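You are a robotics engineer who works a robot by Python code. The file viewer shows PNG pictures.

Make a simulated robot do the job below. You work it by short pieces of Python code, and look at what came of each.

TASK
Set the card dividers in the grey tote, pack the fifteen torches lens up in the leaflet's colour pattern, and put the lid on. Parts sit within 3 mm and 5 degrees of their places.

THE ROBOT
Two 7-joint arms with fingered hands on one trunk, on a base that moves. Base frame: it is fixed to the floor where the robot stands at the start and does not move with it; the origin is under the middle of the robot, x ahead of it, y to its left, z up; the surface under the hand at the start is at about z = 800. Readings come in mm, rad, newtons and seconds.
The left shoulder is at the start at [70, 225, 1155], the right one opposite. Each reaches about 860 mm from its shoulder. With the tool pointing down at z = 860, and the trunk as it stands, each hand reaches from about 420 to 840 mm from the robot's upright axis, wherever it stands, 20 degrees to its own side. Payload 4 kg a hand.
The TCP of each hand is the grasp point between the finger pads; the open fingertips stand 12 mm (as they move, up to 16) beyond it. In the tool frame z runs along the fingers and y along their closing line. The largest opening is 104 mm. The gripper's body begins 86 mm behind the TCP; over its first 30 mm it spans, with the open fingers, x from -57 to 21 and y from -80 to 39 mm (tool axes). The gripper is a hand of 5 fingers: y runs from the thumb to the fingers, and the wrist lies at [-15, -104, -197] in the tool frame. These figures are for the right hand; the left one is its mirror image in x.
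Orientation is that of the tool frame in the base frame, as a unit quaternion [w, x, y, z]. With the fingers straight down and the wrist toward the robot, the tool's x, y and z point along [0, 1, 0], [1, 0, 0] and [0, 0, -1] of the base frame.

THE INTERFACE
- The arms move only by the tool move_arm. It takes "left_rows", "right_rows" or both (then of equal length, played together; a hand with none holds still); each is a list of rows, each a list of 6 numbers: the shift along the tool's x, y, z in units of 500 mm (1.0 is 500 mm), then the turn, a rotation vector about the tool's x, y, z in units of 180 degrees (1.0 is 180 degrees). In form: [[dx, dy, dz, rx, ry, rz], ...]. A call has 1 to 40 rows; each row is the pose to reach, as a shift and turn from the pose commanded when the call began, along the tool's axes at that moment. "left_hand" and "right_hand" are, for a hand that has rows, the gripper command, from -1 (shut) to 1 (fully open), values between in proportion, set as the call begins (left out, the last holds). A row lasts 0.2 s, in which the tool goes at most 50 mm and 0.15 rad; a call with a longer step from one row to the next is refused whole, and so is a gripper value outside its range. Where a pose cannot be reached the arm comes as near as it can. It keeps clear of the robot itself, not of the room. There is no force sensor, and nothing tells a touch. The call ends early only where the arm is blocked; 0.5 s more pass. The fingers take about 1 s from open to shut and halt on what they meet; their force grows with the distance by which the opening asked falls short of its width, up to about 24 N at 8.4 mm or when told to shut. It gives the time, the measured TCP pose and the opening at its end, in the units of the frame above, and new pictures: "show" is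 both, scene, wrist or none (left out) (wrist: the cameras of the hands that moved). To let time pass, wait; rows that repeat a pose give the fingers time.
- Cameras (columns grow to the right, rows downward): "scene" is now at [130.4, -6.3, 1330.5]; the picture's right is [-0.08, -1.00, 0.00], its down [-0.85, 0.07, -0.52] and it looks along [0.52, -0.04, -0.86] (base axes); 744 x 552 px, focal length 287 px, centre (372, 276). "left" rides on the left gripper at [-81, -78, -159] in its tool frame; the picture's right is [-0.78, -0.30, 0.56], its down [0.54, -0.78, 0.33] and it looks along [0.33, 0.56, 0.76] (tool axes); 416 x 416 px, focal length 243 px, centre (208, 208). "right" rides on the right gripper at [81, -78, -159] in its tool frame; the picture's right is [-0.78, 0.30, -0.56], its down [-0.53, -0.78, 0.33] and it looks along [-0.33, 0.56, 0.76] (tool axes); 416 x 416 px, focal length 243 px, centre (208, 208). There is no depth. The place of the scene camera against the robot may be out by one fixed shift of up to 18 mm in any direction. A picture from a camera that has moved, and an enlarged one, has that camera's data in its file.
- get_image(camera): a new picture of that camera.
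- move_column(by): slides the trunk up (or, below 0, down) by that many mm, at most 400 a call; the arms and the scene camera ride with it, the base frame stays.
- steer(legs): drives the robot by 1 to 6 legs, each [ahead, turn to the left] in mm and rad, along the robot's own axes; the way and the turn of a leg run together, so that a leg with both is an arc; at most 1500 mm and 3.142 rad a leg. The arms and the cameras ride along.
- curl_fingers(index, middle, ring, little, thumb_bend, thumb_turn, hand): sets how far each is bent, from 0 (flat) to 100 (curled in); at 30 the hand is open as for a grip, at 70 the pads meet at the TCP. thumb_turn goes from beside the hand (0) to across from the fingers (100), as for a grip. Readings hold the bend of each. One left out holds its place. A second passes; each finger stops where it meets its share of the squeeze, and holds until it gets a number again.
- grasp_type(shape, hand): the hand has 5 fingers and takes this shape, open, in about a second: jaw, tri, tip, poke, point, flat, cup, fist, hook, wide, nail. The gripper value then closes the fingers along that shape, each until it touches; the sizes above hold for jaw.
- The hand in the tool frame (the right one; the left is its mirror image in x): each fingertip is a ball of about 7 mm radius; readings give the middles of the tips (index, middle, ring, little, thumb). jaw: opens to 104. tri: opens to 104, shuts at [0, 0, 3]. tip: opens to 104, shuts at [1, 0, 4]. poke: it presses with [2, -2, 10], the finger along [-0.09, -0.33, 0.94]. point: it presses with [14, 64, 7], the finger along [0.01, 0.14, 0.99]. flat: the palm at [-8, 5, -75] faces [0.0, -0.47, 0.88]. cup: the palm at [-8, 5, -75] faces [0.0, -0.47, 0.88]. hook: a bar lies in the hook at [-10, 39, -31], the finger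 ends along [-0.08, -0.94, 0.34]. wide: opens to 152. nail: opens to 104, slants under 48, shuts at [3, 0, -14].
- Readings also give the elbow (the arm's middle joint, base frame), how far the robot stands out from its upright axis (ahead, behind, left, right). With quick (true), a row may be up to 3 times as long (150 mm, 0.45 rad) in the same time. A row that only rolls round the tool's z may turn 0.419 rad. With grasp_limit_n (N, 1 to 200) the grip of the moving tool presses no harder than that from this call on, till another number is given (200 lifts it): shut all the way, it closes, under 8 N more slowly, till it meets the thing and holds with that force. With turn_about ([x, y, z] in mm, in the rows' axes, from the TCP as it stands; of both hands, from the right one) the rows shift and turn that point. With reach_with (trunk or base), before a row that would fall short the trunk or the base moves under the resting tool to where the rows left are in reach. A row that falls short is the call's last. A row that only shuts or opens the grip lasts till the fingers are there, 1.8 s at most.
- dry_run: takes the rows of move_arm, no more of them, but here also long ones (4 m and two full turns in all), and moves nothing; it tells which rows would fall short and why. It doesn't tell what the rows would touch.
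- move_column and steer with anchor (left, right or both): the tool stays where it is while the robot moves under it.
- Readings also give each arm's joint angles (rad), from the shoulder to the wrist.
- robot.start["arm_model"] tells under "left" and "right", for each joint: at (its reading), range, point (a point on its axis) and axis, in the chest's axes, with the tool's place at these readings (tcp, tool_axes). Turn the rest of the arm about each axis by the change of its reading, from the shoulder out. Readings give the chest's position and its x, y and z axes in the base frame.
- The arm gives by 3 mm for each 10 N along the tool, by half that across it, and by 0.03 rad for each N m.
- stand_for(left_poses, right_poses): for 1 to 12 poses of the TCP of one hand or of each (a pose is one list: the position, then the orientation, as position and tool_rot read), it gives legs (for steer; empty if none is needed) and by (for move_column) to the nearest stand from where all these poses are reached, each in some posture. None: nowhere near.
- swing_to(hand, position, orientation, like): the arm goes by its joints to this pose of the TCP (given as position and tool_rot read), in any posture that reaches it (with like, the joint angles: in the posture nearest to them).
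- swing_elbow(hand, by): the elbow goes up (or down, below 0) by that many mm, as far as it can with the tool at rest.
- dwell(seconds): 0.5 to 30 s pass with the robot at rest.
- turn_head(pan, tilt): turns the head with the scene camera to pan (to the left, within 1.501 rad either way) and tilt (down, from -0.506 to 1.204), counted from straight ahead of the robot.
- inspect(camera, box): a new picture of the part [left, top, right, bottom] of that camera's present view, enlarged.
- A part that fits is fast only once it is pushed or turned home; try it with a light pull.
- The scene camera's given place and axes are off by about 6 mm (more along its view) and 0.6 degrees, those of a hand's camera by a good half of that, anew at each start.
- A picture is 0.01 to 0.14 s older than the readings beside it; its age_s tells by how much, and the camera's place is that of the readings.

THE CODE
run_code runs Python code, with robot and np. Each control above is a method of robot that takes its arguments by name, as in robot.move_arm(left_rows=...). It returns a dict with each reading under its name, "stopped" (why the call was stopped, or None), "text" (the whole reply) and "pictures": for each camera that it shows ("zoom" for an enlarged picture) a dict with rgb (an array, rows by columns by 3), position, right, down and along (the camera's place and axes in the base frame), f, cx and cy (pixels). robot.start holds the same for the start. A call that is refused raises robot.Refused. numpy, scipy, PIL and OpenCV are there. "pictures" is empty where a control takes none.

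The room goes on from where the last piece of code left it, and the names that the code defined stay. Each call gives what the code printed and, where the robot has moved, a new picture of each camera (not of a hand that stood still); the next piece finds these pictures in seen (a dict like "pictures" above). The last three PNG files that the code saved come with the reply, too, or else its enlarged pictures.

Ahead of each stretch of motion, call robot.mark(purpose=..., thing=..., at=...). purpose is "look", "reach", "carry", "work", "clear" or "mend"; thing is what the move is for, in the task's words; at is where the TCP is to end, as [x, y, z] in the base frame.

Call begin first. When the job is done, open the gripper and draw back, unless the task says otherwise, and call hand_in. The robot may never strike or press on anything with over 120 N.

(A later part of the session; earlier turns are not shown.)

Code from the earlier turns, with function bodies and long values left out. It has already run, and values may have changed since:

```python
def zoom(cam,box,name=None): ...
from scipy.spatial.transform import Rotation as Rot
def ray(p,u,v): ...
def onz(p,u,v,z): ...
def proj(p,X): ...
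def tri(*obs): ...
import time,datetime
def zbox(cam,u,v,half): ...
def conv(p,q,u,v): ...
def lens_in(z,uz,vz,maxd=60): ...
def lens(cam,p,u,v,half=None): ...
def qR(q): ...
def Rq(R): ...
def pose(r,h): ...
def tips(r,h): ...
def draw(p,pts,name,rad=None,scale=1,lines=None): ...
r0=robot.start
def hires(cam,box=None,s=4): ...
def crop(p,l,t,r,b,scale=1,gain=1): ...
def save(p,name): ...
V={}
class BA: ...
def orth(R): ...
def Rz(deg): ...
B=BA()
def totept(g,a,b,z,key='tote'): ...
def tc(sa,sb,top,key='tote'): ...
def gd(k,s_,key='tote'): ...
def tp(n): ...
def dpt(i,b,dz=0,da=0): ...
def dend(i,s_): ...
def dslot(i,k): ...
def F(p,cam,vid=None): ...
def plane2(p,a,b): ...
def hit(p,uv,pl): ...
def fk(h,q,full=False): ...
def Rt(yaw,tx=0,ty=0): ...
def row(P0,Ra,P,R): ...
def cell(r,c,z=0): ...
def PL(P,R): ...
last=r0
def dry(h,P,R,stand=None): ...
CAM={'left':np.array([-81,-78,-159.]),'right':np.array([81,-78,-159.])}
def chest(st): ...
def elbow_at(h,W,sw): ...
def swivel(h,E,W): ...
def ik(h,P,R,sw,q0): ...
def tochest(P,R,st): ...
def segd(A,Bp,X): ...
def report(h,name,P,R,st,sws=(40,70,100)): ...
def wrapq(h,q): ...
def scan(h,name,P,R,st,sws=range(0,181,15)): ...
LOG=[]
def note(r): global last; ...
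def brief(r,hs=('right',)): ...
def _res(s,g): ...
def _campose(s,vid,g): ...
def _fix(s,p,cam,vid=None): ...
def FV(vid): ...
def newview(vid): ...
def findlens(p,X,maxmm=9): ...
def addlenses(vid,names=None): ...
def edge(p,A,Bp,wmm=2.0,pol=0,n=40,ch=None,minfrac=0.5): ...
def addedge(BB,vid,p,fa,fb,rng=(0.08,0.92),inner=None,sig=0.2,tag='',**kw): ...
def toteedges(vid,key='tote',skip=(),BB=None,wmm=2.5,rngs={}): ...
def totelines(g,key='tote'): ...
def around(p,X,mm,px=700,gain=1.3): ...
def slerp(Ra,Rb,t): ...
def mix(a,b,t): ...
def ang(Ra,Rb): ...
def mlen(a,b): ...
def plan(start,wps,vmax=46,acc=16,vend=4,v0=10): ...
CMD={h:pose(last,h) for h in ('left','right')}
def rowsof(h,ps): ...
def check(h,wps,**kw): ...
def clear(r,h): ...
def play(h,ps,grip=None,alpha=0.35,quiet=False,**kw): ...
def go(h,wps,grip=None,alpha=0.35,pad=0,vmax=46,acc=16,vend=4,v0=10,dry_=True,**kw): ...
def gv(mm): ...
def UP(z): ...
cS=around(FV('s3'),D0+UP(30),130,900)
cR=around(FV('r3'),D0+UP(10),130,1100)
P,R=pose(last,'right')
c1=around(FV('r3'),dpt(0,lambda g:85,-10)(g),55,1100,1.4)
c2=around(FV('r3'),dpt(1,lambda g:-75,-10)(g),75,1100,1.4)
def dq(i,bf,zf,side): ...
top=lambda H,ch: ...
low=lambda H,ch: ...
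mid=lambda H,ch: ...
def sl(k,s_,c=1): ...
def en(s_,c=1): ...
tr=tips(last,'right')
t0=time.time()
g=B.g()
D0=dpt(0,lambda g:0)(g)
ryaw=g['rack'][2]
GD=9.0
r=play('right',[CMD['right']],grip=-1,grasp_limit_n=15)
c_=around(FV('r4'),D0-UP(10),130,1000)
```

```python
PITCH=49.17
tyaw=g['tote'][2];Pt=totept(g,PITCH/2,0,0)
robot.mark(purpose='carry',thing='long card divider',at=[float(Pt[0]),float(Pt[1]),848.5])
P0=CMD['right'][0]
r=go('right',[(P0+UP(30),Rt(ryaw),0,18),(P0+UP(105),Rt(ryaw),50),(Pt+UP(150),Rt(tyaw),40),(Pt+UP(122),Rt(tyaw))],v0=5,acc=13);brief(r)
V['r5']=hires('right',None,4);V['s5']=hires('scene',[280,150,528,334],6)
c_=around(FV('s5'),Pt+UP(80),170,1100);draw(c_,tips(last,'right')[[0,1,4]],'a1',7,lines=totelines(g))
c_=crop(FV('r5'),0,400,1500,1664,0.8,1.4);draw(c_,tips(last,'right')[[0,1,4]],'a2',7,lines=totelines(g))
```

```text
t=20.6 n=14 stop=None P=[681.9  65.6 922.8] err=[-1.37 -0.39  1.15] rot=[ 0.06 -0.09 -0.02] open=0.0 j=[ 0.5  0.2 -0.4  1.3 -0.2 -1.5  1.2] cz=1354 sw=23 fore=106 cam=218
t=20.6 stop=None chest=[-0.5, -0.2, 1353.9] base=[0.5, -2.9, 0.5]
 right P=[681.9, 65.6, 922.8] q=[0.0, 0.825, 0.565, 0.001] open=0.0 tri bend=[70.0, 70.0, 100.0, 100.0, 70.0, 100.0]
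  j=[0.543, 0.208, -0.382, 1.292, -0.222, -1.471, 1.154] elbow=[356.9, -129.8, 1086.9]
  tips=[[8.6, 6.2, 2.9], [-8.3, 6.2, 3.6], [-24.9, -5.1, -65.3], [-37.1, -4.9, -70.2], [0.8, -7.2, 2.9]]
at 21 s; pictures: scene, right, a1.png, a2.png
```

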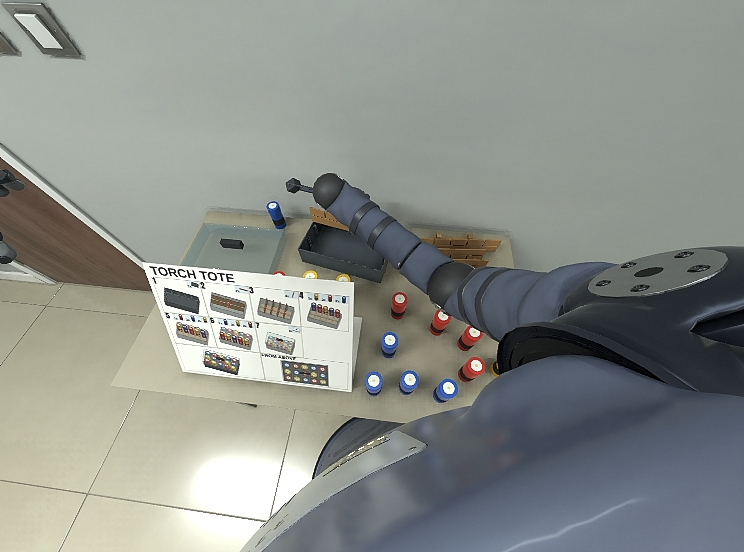

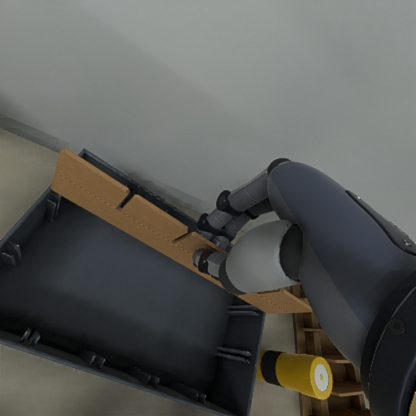

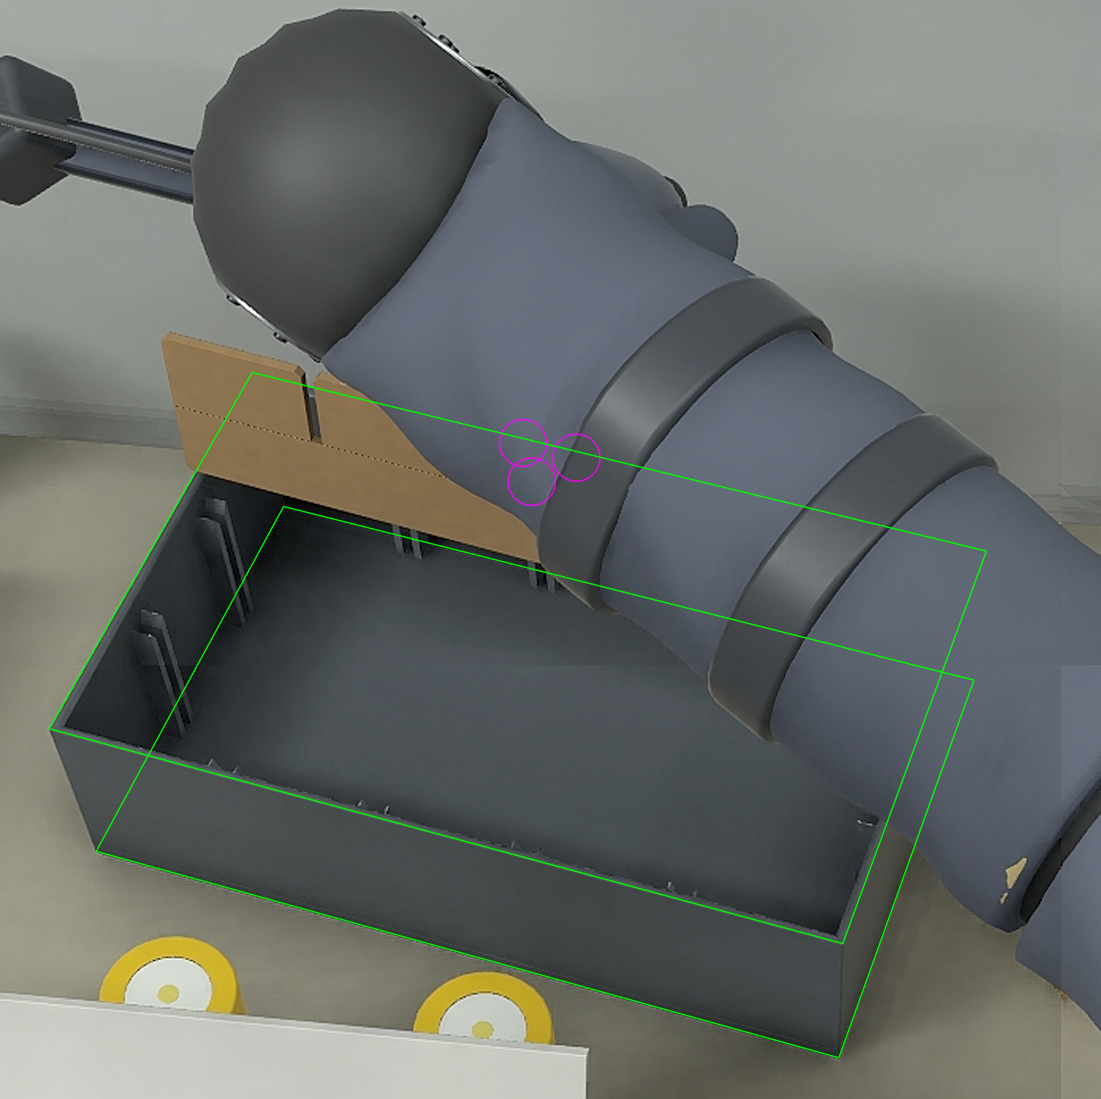

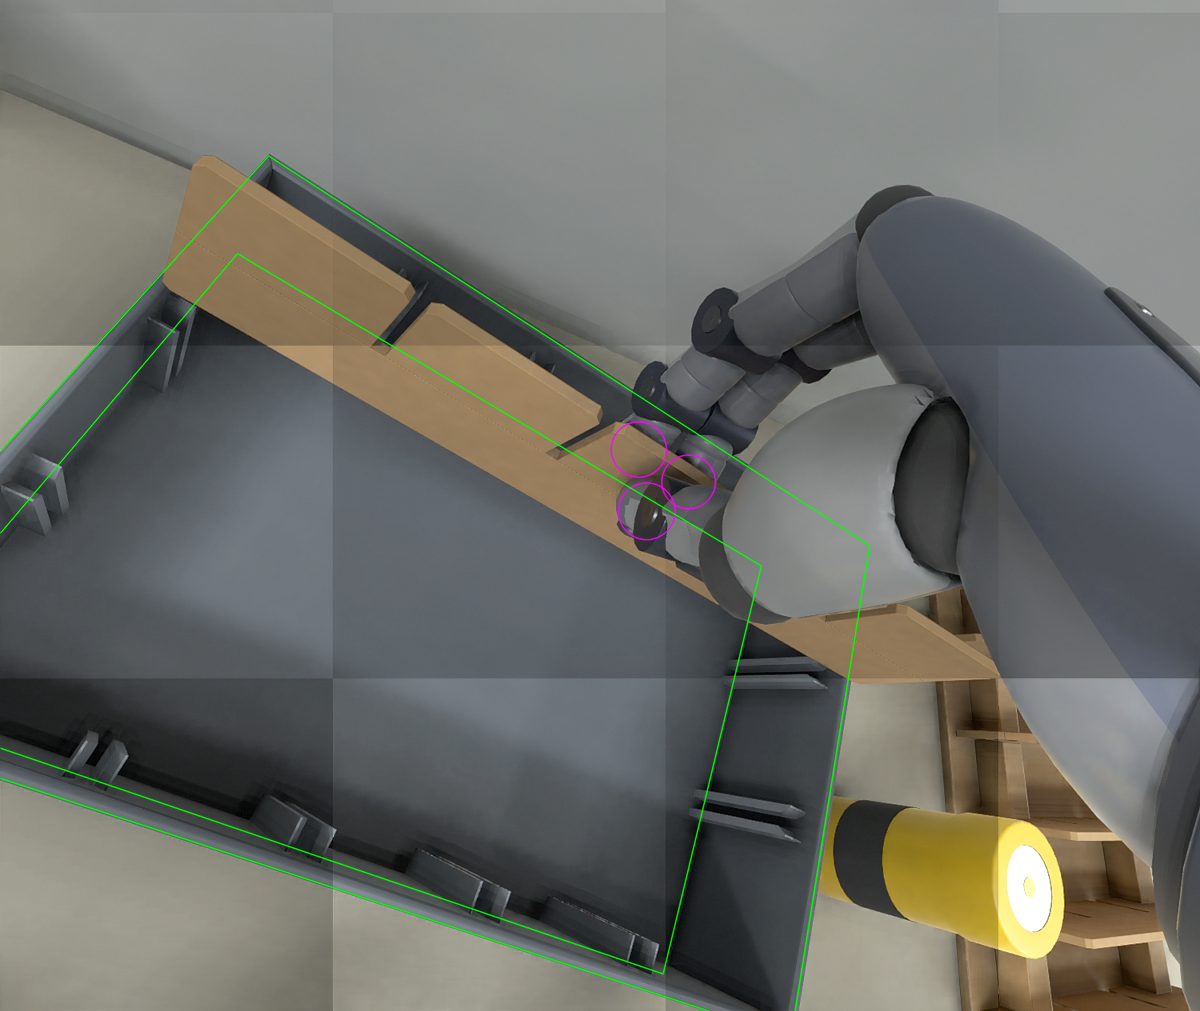

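```python
newview('r5');newview('s5');addlenses('r5',['Y1']);addlenses('s5',['B1','B2','B3','B4','B5','R1'])
toteedges('r5',rngs={'far':(0.02,0.2),'left':(0.4,0.85),'near':(0.4,0.95),'right':(0.45,0.95)},wmm=2.0);toteedges('s5',skip=('far','right'),rngs={'left':(0.4,0.95)})
B.solve();B.show('c_right','v_r5','zt','tote','tdim');g=B.g()
class LB(BA):
    def __init__(s,vids,free=()):
        BA.__init__(s);s.const={k:v.copy() for k,v in B.g().items()};s.head={}
        for v in vids:
            s.view(v,V[v],V[v]['cam'],sp=0.6,sr=0.002);s.head[v]=B.head.get(v,np.degrees(last['robot x, y, heading'][2]))
            if v in B.views: s.P['v_'+v]=[B.P['v_'+v][0].copy(),B.P['v_'+v][0].copy(),np.array([.15]*3+[.4]*3)]
    def g(s): return {**s.const,**{n:v[0] for n,v in s.P.items()}}
    def res(s,g): return _res(s,{**s.const,**g})
DT,DH,DC=3.0,55.0,2.0;DL={'long':241.8,'short':144.5}
def dframe(g,key='div'):
    d=g[key];return d[:3],Rz(d[5])@Rot.from_rotvec(np.radians([d[3],d[4],0])).as_matrix()
def dv(a,b,z,key='div'):
    def fn(g):
        P,R=dframe(g,key);return P+R@np.array([a,b,z])
    return fn
def divlines(g,kind,key='div'):
    L=DL[kind]/2;o=[(L-DC,0),(L,-DC),(L,DC-DH),(L-DC,-DH),(DC-L,-DH),(-L,DC-DH),(-L,-DC),(DC-L,0)]
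    return [(dv(-DT/2,*o[i],key)(g),dv(-DT/2,*o[(i+1)%8],key)(g)) for i in range(8)]+[(dv(DT/2,*o[0],key)(g),dv(DT/2,*o[7],key)(g))]
BR=[1,0,-1]
def fitlong(hv,sv,show=True):
    P,R=pose(last,'right');yaw=np.degrees(np.arctan2(R[1,1],R[0,1]))
    A=LB([hv,sv]);A.add('div',[*(P+UP(GD+0.3)),0,0,yaw],np.array([3,3,3,3,3,3.]))
    L=DL['long']/2
    A.extra.append(lambda g:(dframe(g)[1].T@(P+R@[0,-0.2,3.3]-dframe(g)[0]))[0]/0.9)
    for it,w in enumerate((3.0,1.5)):
        A.obs=[];ph=A.fix(V[hv],'right',hv);ps=A.fix(V[sv],'scene',sv);C=dv(0,0,-27)(A.g());o=[]
        def E(vid,p,a,b,tag,rng=(0.05,0.95),ww=w): o.append(addedge(A,vid,p,dv(*a),dv(*b),rng=rng,inner=C,tag=tag,wmm=ww,ch=BR,pol=-1,sig=0.25))
        E(hv,ph,(DT/2,L-3,0),(DT/2,78,0),'top0');E(hv,ph,(DT/2,69,0),(DT/2,29,0),'top1')
        E(hv,ph,(-DT/2,L-3,-DH),(-DT/2,10,-DH),'bot0');E(hv,ph,(-DT/2,-65,-DH),(-DT/2,3-L,-DH),'bot1')
        E(hv,ph,(-DT/2,L,-3),(-DT/2,L,3-DH),'endL');E(hv,ph,(-DT/2,-L,-3),(-DT/2,-L,3-DH),'endR');E(hv,ph,(DT/2,-78,0),(DT/2,3-L,0),'top4')
        E(sv,ps,(DT/2,L-3,0),(DT/2,78,0),'stop');E(sv,ps,(-DT/2,L-3,-DH),(-DT/2,10,-DH),'sbot');E(sv,ps,(-DT/2,L,-3),(-DT/2,L,3-DH),'send')
        A.solve(it==1)
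    print(' '.join(o));A.show('div');ga=A.g()
    if show:
        draw(crop(A.fix(V[hv],'right',hv),100,500,1400,1400,0.85,1.3),[],'a1',lines=divlines(ga,'long'))
    return A
A=fitlong('r5','s5');ga=A.g()
def intote(X,key='tote'):
    g=B.g();return Rz(-g[key][2])@(X-totept(g,0,0,0,key))
for b,z in [(120.9,-55),(-120.9,-55),(120.9,0),(-120.9,0)]: print(intote(dv(0,b,z)(ga)))
c_=around(FV('r5'),totept(g,0,-120,45),60,900,1.6);save(c_,'a2');cG=c_
c_=around(FV('r5'),totept(g,10,120,55),55,900,1.6);save(c_,'a3');cG2=c_
```

```text
r5 Y1:[0.0, -1.6]
s5 R1:[-0.3, 0.0]
r5 far:-0.7,-0.8(40) near:0.4,0.3(33) left:0.2,0.2(19) right:-1.1,-1.1(38)
s5 near:0.3,0.3(38) left:-0.1,-0.2(40)
rms 0.39900393082289265
  out r3 c1(1065, 801) [2.77 1.39]
c_right [-2.6, 2.6, -0.44, 1.98, -0.23, 2.91] +- [0.48, 0.54, 0.65, 1.58, 1.35, 1.39]
v_r5 [-0.14, 0.15, 0.21, -0.63, -0.5, 0.18] +- [0.32, 0.32, 0.31, 1.26, 1.25, 0.97]
zt [800.42] +- [0.75]
tote [660.09, 74.79, -21.2] +- [0.65, 0.39, 0.09]
tdim [153.51, 251.57, 65.85] +- [0.28, 0.36, 0.45]
rms 0.35810471793667653
top0:-0.0,-0.1(40) top1:-0.1,-0.1(40) bot0:0.1,0.0(40) bot1:0.2,-0.0(40) endL:-0.2,-0.2(40) endR:-0.3,0.4(40) top4:-0.1,0.1(36) stop:-0.2,-0.2(40) sbot:0.1,0.2(40) send:-0.2,-0.3(40)
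div [682.43, 64.98, 933.55, 1.42, 2.62, -21.22] +- [0.39, 0.27, 0.49, 0.24, 0.19, 0.13]
[ 21.99 121.16  81.21]
[  21.77 -120.57   75.21]
[ 24.5  119.79 136.14]
[  24.27 -121.94  130.14]
at 21 s; pictures: a1.png, a2.png, a3.png
```

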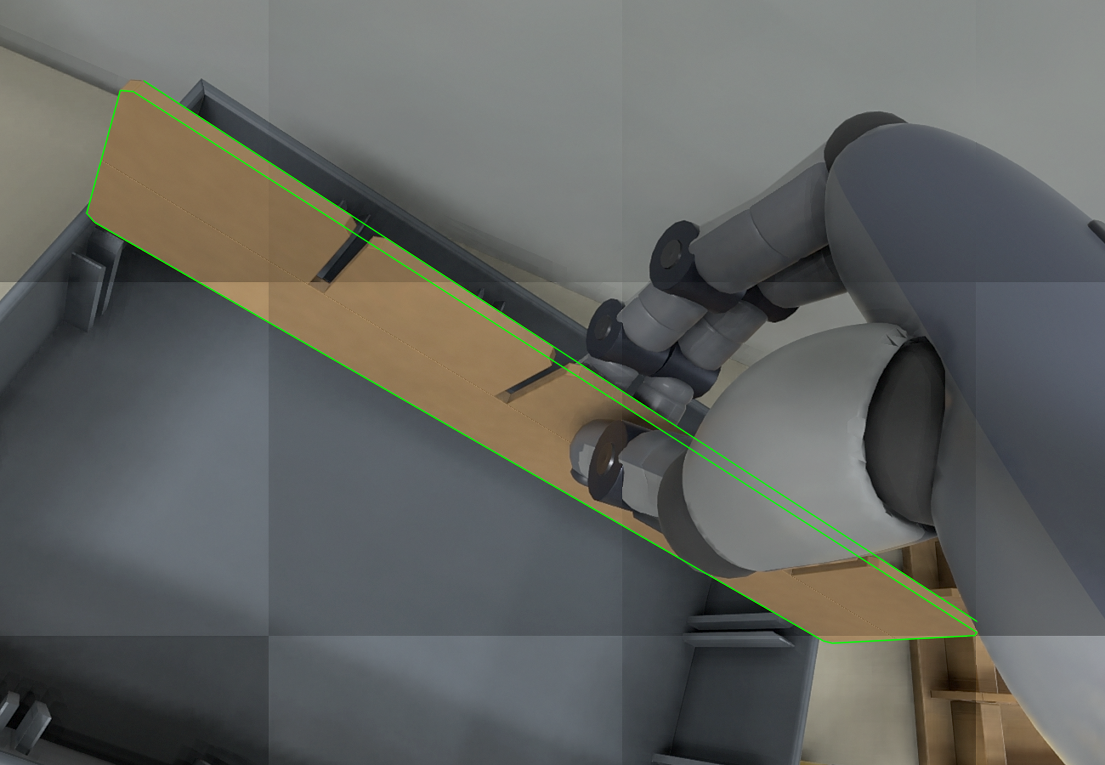

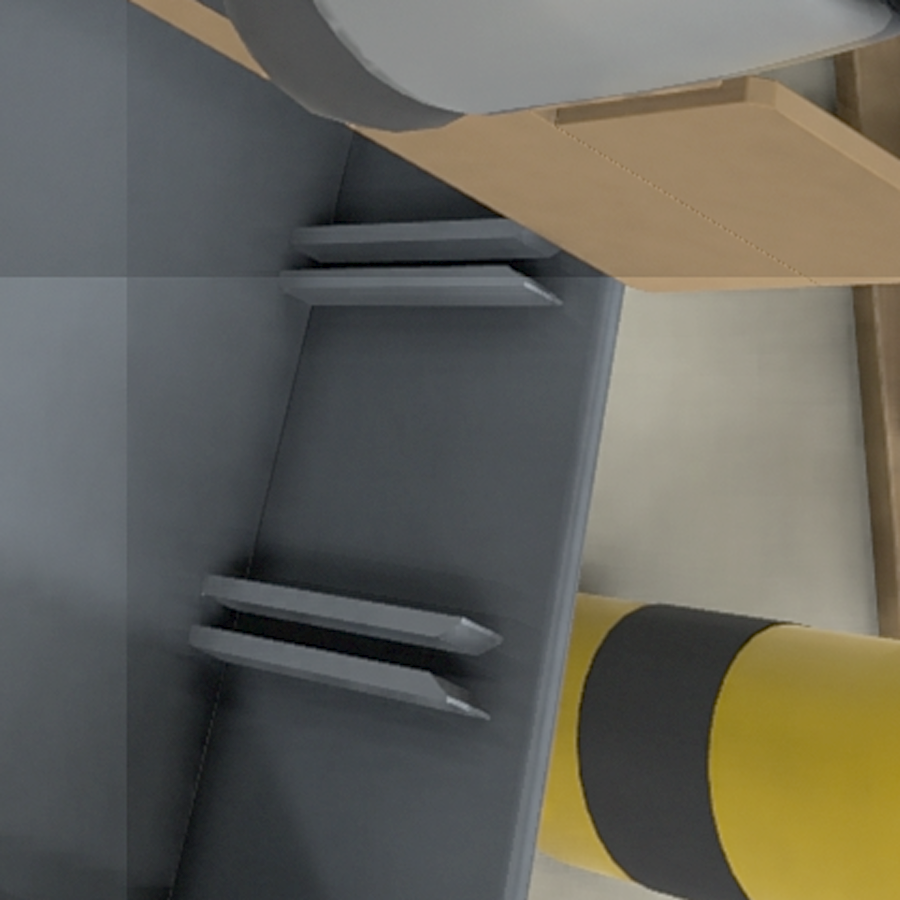

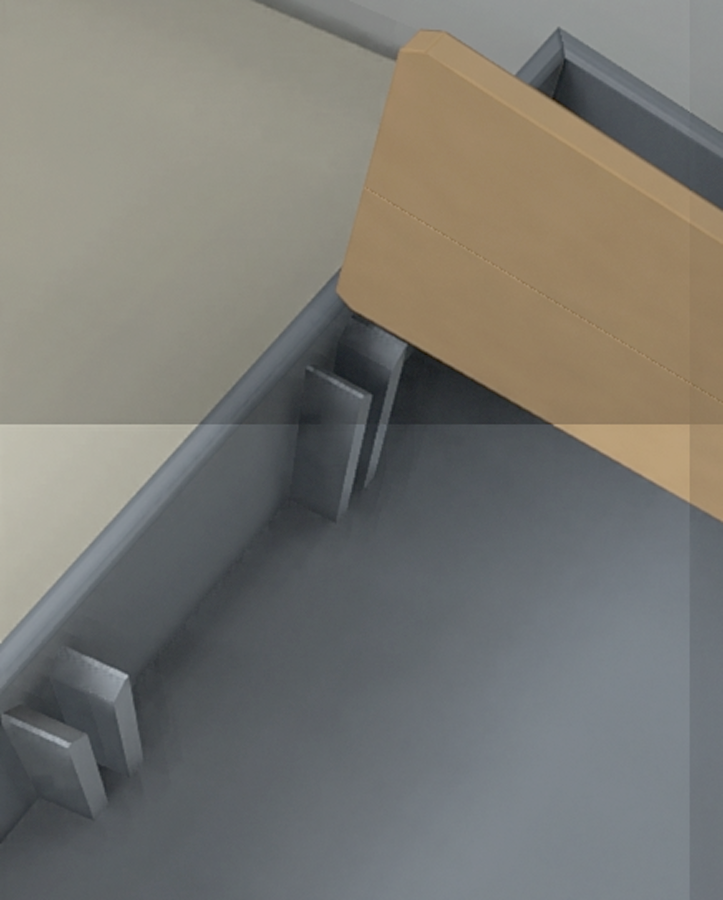

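```python
def onb(p,uv,b,key='tote'):
    g=B.g();return intote(hit(p,uv,(totept(g,0,b,0,key),Rz(g[key][2])[:,1])),key)
def ona(p,uv,a,key='tote'):
    g=B.g();return intote(hit(p,uv,(totept(g,a,0,0,key),Rz(g[key][2])[:,0])),key)
for uv in [(500,639),(489,717),(562,303),(557,251)]: print('tipR',onb(cG,uv,-122.6))
for uv in [(206,577),(202,595),(192,626),(190,644),(282,271),(281,290),(296,229),(291,246)]: print('footR',intote(onz(cG,*uv,803.5)))
for uv in [(307,367),(352,316),(4,712),(66,646)]: print('tipL',onb(cG2,uv,122.6))
for uv in [(370,394),(410,345),(70,747),(129,675)]: print('tipL front',onb(cG2,uv,116.4))
print('rim inner corner',intote(onz(cG2,565,59,866.2)),'outer',intote(onz(cG2,560,28,866.2)))
```

```text
tipR [ -20.39 -122.6    57.54]
tipR [ -28.85 -122.6    57.99]
tipR [  20.29 -122.6    58.17]
tipR [  27.27 -122.6    55.46]
footR [ -20.18 -116.5     3.08]
footR [ -22.49 -116.58    3.08]
footR [ -26.58 -116.2     3.08]
footR [ -28.73 -116.62    3.08]
footR [  22.88 -116.46    3.08]
footR [  20.26 -117.13    3.08]
footR [  29.6  -117.1     3.08]
footR [  26.91 -116.96    3.08]
tipL [ 19.85 122.6   58.95]
tipL [ 28.38 122.6   58.92]
tipL [-28.62 122.6   58.59]
tipL [-19.94 122.6   57.02]
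tipL front [ 23.3  116.4   51.49]
tipL front [ 31.39 116.4   52.23]
tipL front [-28.39 116.4   52.95]
tipL front [-19.38 116.4   53.81]
rim inner corner [ 72.97 122.58  65.78] outer [ 76.76 125.63  65.78]
at 21 s; pictures: none, as the robot has not moved
```

```python
def retarget(cur,tgt,h='right'):
    Rd=tgt[1]@cur[1].T;P,R=CMD[h]
    return tgt[0]+Rd@(P-cur[0]),Rd@R
g=B.g();tyaw=g['tote'][2]
cur=dframe(ga)
def dtarget(a,b,zb,yaw=0,key='tote'): return totept(B.g(),a,b,zb+DH,key),Rz(B.g()[key][2]+yaw)
w1=retarget(cur,dtarget(24.5,0,71));w2=retarget(cur,dtarget(24.5,0,38))
r=go('right',[(*w1,0,8),(*w2,0,9)],alpha=0,v0=5,acc=8,vend=4)
V['r6']=hires('right',None,4);V['s6']=hires('scene',[280,184,404,290],6)
A=LB(['r6']);A.add('div',[*dtarget(24.5,0,38)[0],0,0,tyaw])
draw(crop(FV('r6'),0,500,1500,1664,0.8,1.4),[],'a1',lines=divlines(A.g(),'long')+totelines(g)[4:])
```

```text
t=22.5 n=7 stop=None P=[683.2  66.1 881.7] err=[-0.47 -0.25 -0.21] rot=[ 0.15 -0.04 -0.03] open=0.0 j=[ 0.5  0.2 -0.4  1.2 -0.3 -1.4  1.2] cz=1354 sw=24 fore=91 cam=214
at 22 s; pictures: scene, right, a1.png
```

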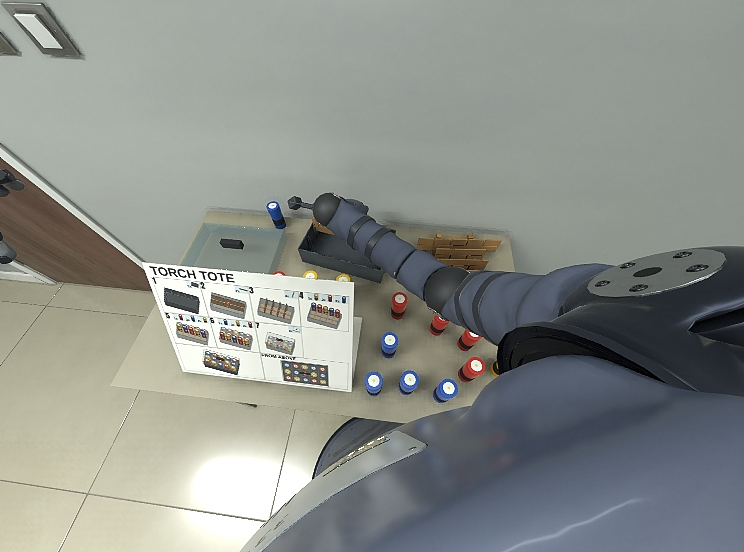

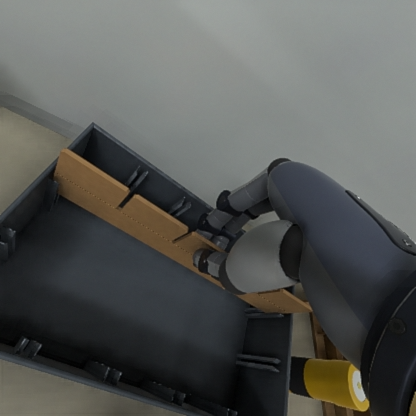

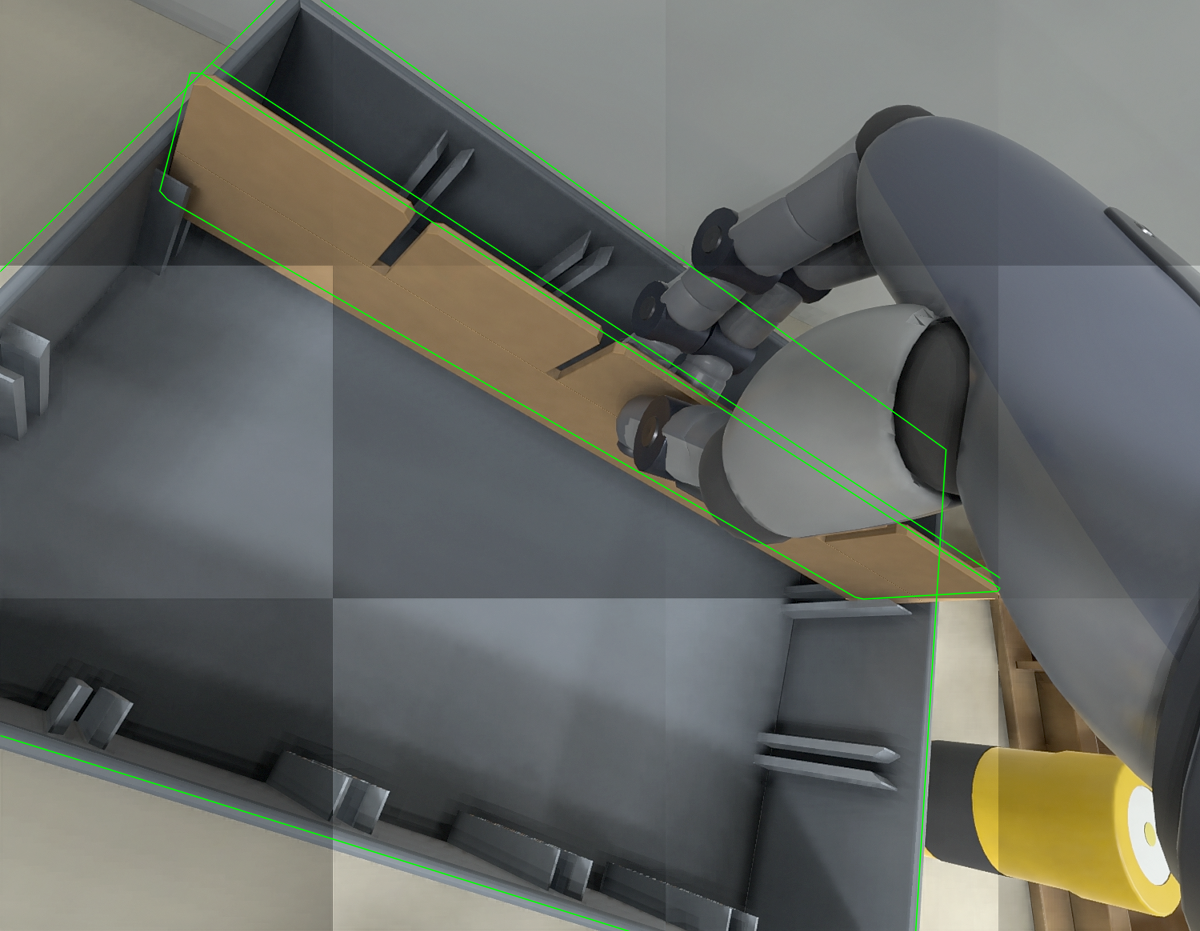

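```python
P,R=CMD['right']
r=go('right',[(P-UP(35.4),R)],alpha=0,vmax=14,v0=6,acc=8,vend=3)
robot.mark(purpose='clear',thing='long card divider',at=[float(x) for x in P+UP(40)])
r=play('right',[CMD['right']],grip=gv(15),alpha=0.2)
V['r7']=hires('right',None,4)
A=LB(['r7']);A.add('div',[*dtarget(24.5,0,3.1)[0],0,0,tyaw])
draw(crop(FV('r7'),0,400,1500,1664,0.7,1.4),[],'a1',lines=divlines(A.g(),'long')+totelines(g)[4:])
```

```text
t=23.6 n=4 stop=None P=[683.2  66.2 849.3] err=[-0.47 -0.15  2.79] rot=[ 0.12 -0.2  -0.03] open=0.0 j=[ 0.5  0.2 -0.4  1.  -0.3 -1.3  1.3] cz=1356 sw=23 fore=87 cam=221
t=25.1 n=1 stop=None P=[683.9  68.4 847.6] err=[0.23 2.05 1.09] rot=[ 0.05 -0.1   0.13] open=15.9 j=[ 0.5  0.2 -0.4  1.  -0.3 -1.3  1.3] cz=1356 sw=25 fore=87 cam=222
at 25 s; pictures: scene, right, a1.png
```

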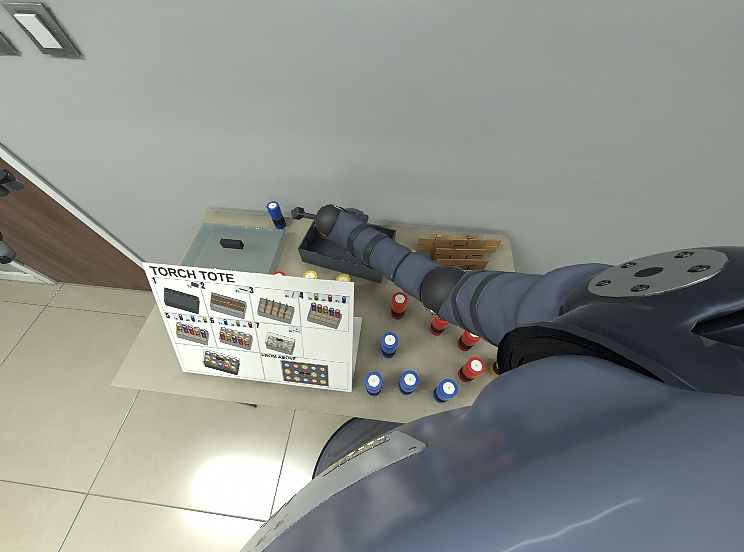

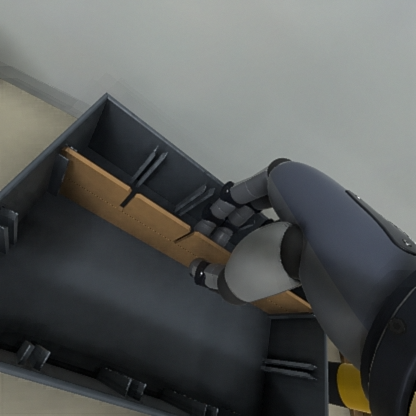

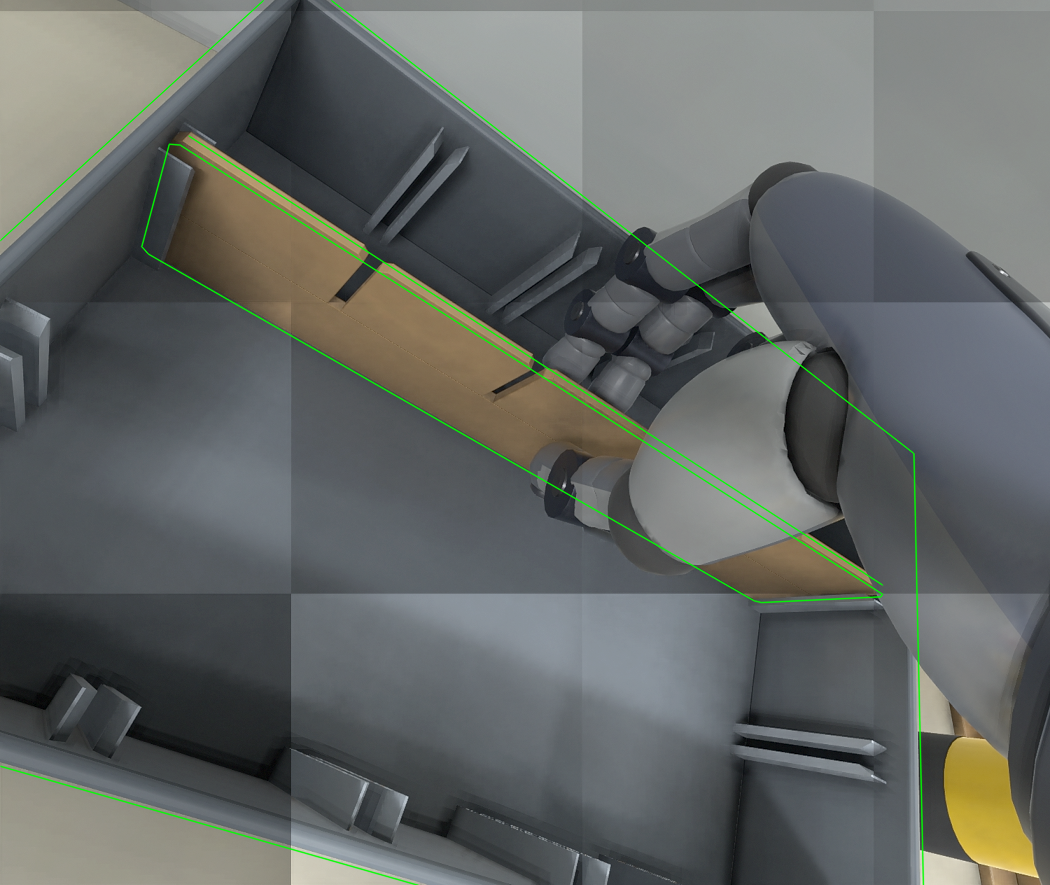

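```python
V['s7']=hires('scene',[280,184,404,290],6)
A=LB(['r7','s7']);A.add('tote2',g['tote'],np.array([3,3,1.]));A.add('div',[*dtarget(24.5,0,3.1)[0],0,0,tyaw],np.array([1.5,1.5,3,1,0.5,.4]))
for it,w in enumerate((3,1.5)):
    A.obs=[]
    toteedges('r7','tote2',BB=A,wmm=w,rngs={'far':(0.02,0.4),'left':(0.1,0.7),'near':(0.4,0.7),'right':(0.55,0.85)});toteedges('s7','tote2',BB=A,wmm=w,skip=('far','right'),rngs={'left':(0.3,0.95),'near':(0.05,0.9)})
    ph=A.fix(V['r7'],'right','r7');C=dv(0,0,-27)(A.g());o=[];L=120.9
    for a,b,tag in [((DT/2,L-10,0),(DT/2,78,0),'top0'),((DT/2,69,0),(DT/2,29,0),'top1'),((-DT/2,L-10,-DH),(-DT/2,10,-DH),'bot0'),((-DT/2,-85,-DH),(-DT/2,10-L,-DH),'bot1'),((DT/2,-90,0),(DT/2,3-L,0),'top4')]:
        o.append(addedge(A,'r7',ph,dv(*a),dv(*b),inner=C,tag=tag,wmm=w,ch=BR,pol=-1,sig=0.25))
    A.solve(it==1);print(o)
A.show('v_r7','v_s7','tote2','div');ga=A.g();print(g['tote'])
for b,z in [(120.9,-55),(-120.9,-55),(120.9,0),(-120.9,0)]: print(intote(dv(0,b,z)(ga)))
ph=A.fix(V['r7'],'right','r7')
draw(around(ph,totept(g,24,100,40),50,900,1.6),[],'a1')
for k in ('r3','r4','r5','r6','r7'):
    rr=[x for x in LOG if np.linalg.norm(pose(x,'right')[0]+pose(x,'right')[1]@CAM['right']-V[k]['position'])<3][-1];P,R=pose(rr,'right');print(k,(V[k]['position']-P)@R,1000*(V[k]['along']@R))
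```

```text
r7 far:0.8,0.8(40) near:- left:-1.4,-1.9(28) right:1.6,1.7(13)
s7 near:0.2,0.2(37) left:-0.2,-0.3(40)
['top0:-1.0,-1.0(40)', 'top1:-1.0,-0.9(40)', 'bot0:-0.6,-0.5(40)', 'bot1:-0.5,-0.5(40)', 'top4:-0.9,-0.8(30)']
r7 far:0.0,-0.0(40) near:- left:0.0,-0.0(30) right:0.0,0.0(14)
s7 near:0.0,0.1(40) left:0.1,0.0(40)
rms 0.09635490730425644
['top0:-0.0,-0.0(40)', 'top1:-0.0,-0.0(40)', 'bot0:0.0,0.0(40)', 'bot1:0.0,0.0(40)', 'top4:-0.0,-0.0(29)']
v_r7 [0.74, -0.47, -1.63, -0.38, 2.37, -1.31] +- [0.59, 0.57, 0.56, 1.74, 1.97, 1.8]
v_s7 [0.1, -0.05, 0.03, 0.43, 1.07, 0.1] +- [0.58, 0.57, 0.6, 1.0, 1.08, 1.81]
tote2 [660.23, 73.58, -21.19] +- [0.78, 0.76, 0.13]
div [683.06, 65.89, 861.54, -0.08, 0.32, -21.2] +- [1.14, 1.45, 1.6, 0.4, 0.36, 0.23]
[660.09  74.79 -21.2 ]
[ 24.34 120.83   5.96]
[  24.32 -120.97    6.3 ]
[ 24.65 120.9   60.96]
[  24.63 -120.9    61.29]
r3 [  80.84  -77.29 -159.61] [-332.23  557.61  760.61]
r4 [  81.93  -78.55 -160.  ] [-335.73  555.37  760.8 ]
r5 [  81.77  -77.85 -160.55] [-333.49  556.41  761.08]
r6 [  80.08  -79.53 -160.28] [-333.41  554.84  762.17]
r7 [  79.79  -76.53 -158.17] [-334.09  553.04  763.29]
at 25 s; pictures: a1.png
```

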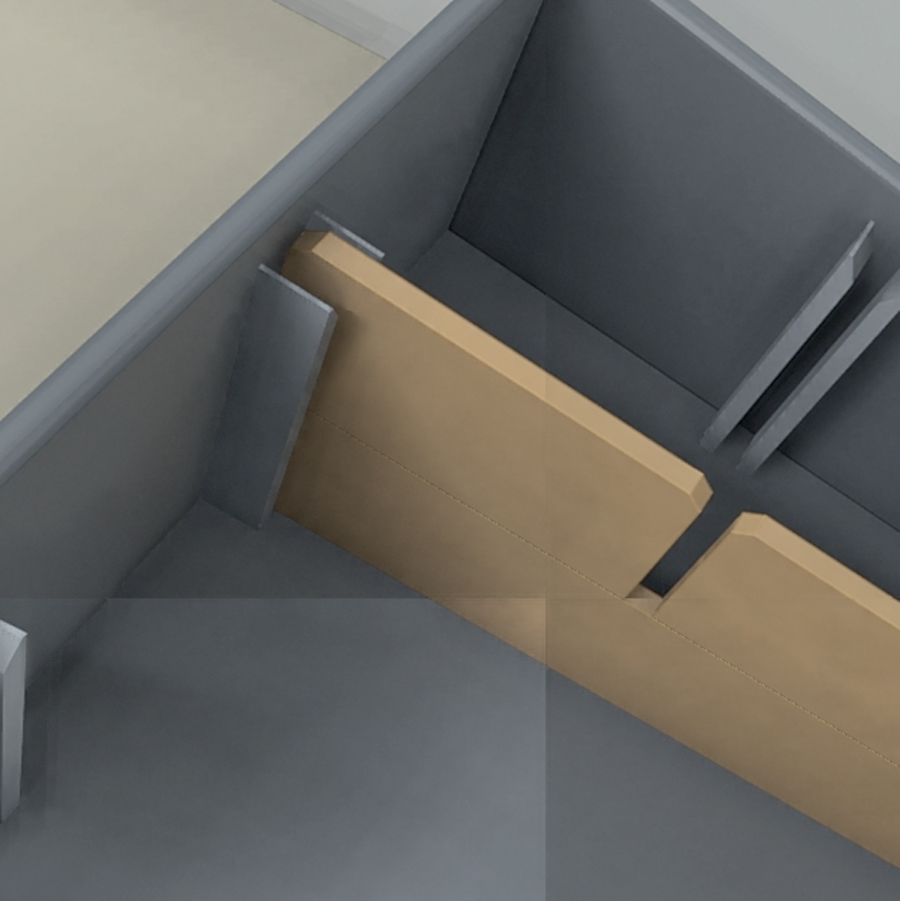

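```python
# nominal hand-camera frames in the tool frame, averaged over the views so far
acc_=[]
for k in ('r0','r1','r2','r3','r4','r5','r6','r7'):
    rr=[x for x in LOG+[r0] if np.linalg.norm(pose(x,'right')[0]+pose(x,'right')[1]@CAM['right']-V[k]['position'])<3.5][-1];P,R=pose(rr,'right')
    acc_.append(((V[k]['position']-P)@R,R.T@np.array([V[k]['right'],V[k]['down'],V[k]['along']]).T))
CT={'right':(np.mean([a[0] for a in acc_],0),orth(np.mean([a[1] for a in acc_],0)))}
Mx=np.diag([-1,1,1.]);CT['left']=(Mx@CT['right'][0],Mx@CT['right'][1]@Mx);print(CT['right'][0],CT['right'][1].T*100)
def shot(vid,cam,box=None,s=None,usecmd=True):
    p=hires(cam,box,s or (6 if cam=='scene' else 4));p['raw']=(p['position'].copy(),np.array([p['right'],p['down'],p['along']]).T)
    if cam!='scene':
        c=[p['raw']]+[(P+R@CT[cam][0],R@CT[cam][1]) for P,R in [pose(last,cam)]+([CMD[cam]] if usecmd else [])]
        p['position']=np.mean([a[0] for a in c],0);p['right'],p['down'],p['along']=orth(np.mean([a[1] for a in c],0)).T
    V[vid]=p;return p
for v in B.views: B.P['v_'+v][2]=np.array([.6]*3+[1.8]*3)
B.solve();g=B.g();B.show('c_right','zt','tote','tdim','ht','rack')
D1=dpt(1,lambda g:0)(g);ryaw=g['rack'][2];P,R=CMD['right']
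robot.mark(purpose='reach',thing='second long card divider',at=[float(x) for x in D1-UP(GD)])
r=go('right',[(P+UP(20),R,0,22),(P+UP(95),Rt(tyaw),45),(D1+UP(85),Rt(ryaw),45),(D1+UP(14),Rt(ryaw)),(D1-UP(GD),Rt(ryaw),0,14)],vend=3)
shot('r8','right',[0,104,312,416])
c_=around(FV('r8'),D1-UP(10),130,900);draw(c_,tips(last,'right')[[0,1,4]],'a1',7,lines=[(dq(i,en(1),top,-1)(g),dq(i,en(-1),top,-1)(g)) for i in range(1,3)])
```

```text
[  80.94  -78.26 -159.86] [[-77.63  29.63 -55.63]
 [-53.46 -77.71  33.21]
 [-33.39  55.52  76.17]]
rms 0.39273456091770004
  out r3 c1(1065, 801) [2.78 1.4 ]
c_right [-2.5, 2.37, -0.41, 1.47, -0.42, 2.82] +- [0.56, 0.62, 0.72, 1.74, 1.5, 1.58]
zt [800.22] +- [0.84]
tote [660.2, 74.84, -21.21] +- [0.75, 0.4, 0.1]
tdim [153.52, 251.6, 65.91] +- [0.31, 0.42, 0.45]
ht [91.71] +- [0.43]
rack [589.59, -249.62, -5.07, 36.12, 61.78] +- [0.62, 0.66, 0.12, 0.17, 0.66]
t=28.6 n=15 stop=None P=[ 644.2 -254.1  853.1] err=[0.6  0.38 0.1 ] rot=[ 0.08 -0.08 -0.2 ] open=15.9 j=[-0.2  0.7  0.1  1.5  0.4 -0.9  0.7] cz=1355 sw=59 fore=340 cam=284
at 29 s; pictures: scene, right, a1.png
```

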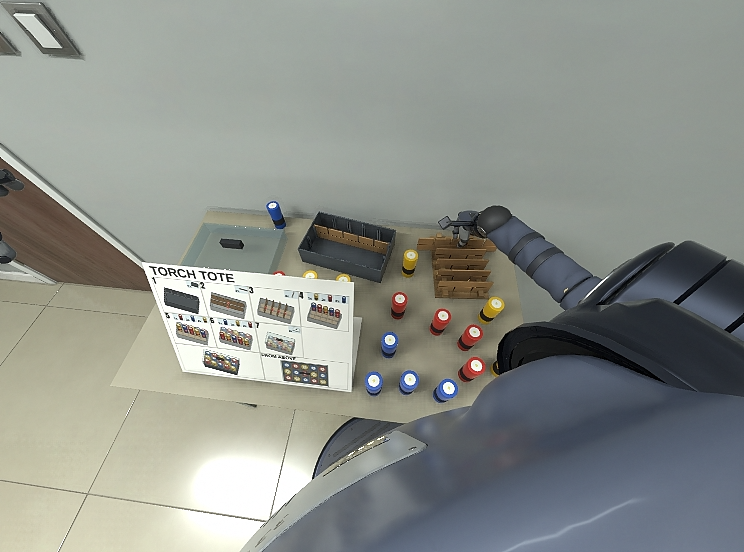

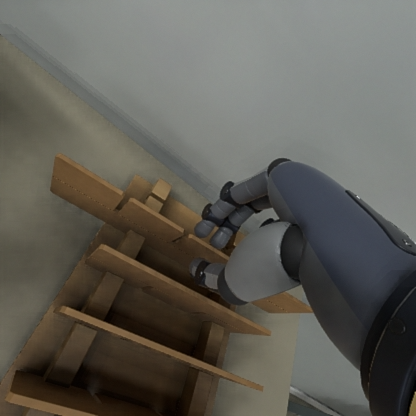

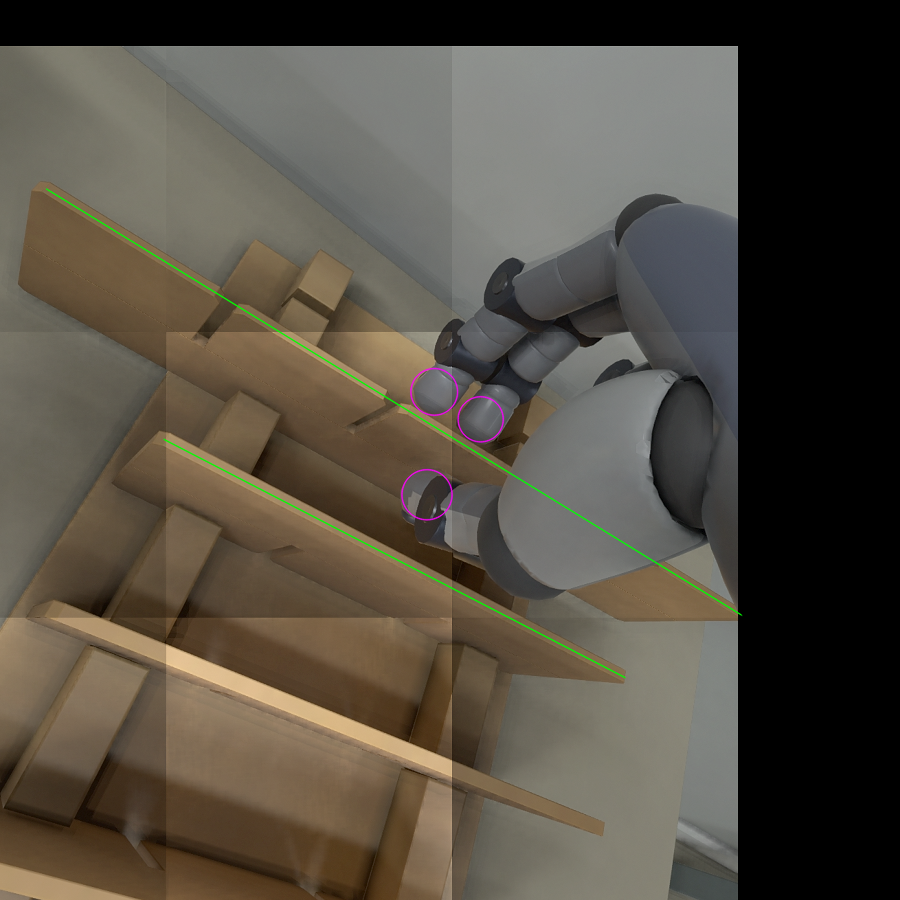

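```python
shot('s8','scene',[248,184,496,368]);newview('s8');addlenses('s8');B.solve(False)
def totecheck(vs,key='tote'):
    A=LB(vs);A.add('tote2',B.g()[key],np.array([4,4,1.5]))
    for w in (3,1.5):
        A.obs=[]
        for v in vs: toteedges(v,'tote2',BB=A,wmm=w)
        A.solve(False)
    print('tote shift',A.g()['tote2']-B.g()[key]);return A
A=totecheck(['s8']);g=B.g()
A.add('div',[*dtarget(24.5,0,3.1)[0],0,0,tyaw]);draw(around(FV('s8'),totept(g,0,0,40),160,900,1.5),[],'a2',lines=divlines(A.g(),'long')[7:])
r=play('right',[CMD['right']],grip=-1,grasp_limit_n=15,quiet=True)
Pt=totept(g,-24.5,0,0);tyaw=g['tote'][2]
robot.mark(purpose='carry',thing='second long card divider',at=[float(Pt[0]),float(Pt[1]),848.5])
P0=CMD['right'][0]
r=go('right',[(P0+UP(30),Rt(ryaw),0,18),(P0+UP(115),Rt(ryaw),50),(Pt+UP(160),Rt(tyaw),40),(Pt+UP(124),Rt(tyaw))],v0=5,acc=13)
shot('r9','right');shot('s9','scene',[248,150,372,334])
newview('r9');newview('s9')
toteedges('r9',rngs={'far':(0.02,0.2),'left':(0.1,0.5),'near':(0.4,0.95),'right':(0.75,0.95)},wmm=2.0);toteedges('s9',skip=('far','right'),rngs={'left':(0.6,0.95),'near':(0.05,0.6)})
B.solve();B.show('v_r9','v_s9','tote')
A=fitlong('r9','s9');ga=A.g()
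for b,z in [(120.9,-55),(-120.9,-55),(120.9,0),(-120.9,0)]: print(intote(dv(0,b,z)(ga)))
```

```text
s8 B4:[-0.4, 0.0] B5:[-0.4, -0.0] R1:[-0.4, 0.0] R2:[-0.4, 0.1] R3:[-0.4, 0.1] Y1:[-0.3, 0.0]
s8 far:0.0,0.0(40) near:0.0,-0.0(37) left:0.1,-0.1(40) right:0.0,-0.1(40)
s8 far:-0.0,0.0(40) near:-0.0,0.0(40) left:0.1,-0.0(40) right:0.0,-0.0(40)
tote shift [-0.01  0.    0.03]
t=32.9 n=14 stop=None P=[636.8  83.9 922.2] err=[-0.55  0.2  -2.03] rot=[ 0.06 -0.09  0.18] open=0.0 j=[ 0.5  0.2 -0.5  1.4 -0.2 -1.6  1.2] cz=1356 sw=24 fore=78 cam=170
r9 far:0.4,0.4(40) near:0.6,0.6(40) left:-1.2,-1.2(17) right:-0.9,-0.9(37)
s9 near:0.2,0.2(37) left:-0.1,-0.2(40)
rms 0.3806428460594196
  out r3 c1(1065, 801) [2.78 1.41]
v_r9 [-0.12, -0.18, -0.05, 1.03, -0.75, 0.31] +- [0.32, 0.32, 0.29, 1.24, 1.27, 1.09]
v_s9 [-0.0, -0.01, -0.0, 0.14, -0.0, 0.04] +- [0.34, 0.34, 0.35, 0.85, 0.87, 1.45]
tote [659.71, 74.79, -21.17] +- [0.67, 0.39, 0.09]
rms 0.9669835503102767
top0:- top1:- bot0:- bot1:- endL:- endR:0.4,0.2(40) top4:-0.9,0.1(30) stop:- sbot:0.9,-1.3(14) send:-
div [637.7, 85.25, 929.87, 7.75, 2.46, -21.41] +- [1.23, 2.75, 1.54, 1.24, 0.67, 0.63]
[-25.76 129.02  91.13]
[ -27.47 -110.57   58.53]
[-23.44 121.59 145.58]
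[ -25.15 -117.99  112.98]
at 33 s; pictures: scene, right, a2.png, a1.png
```

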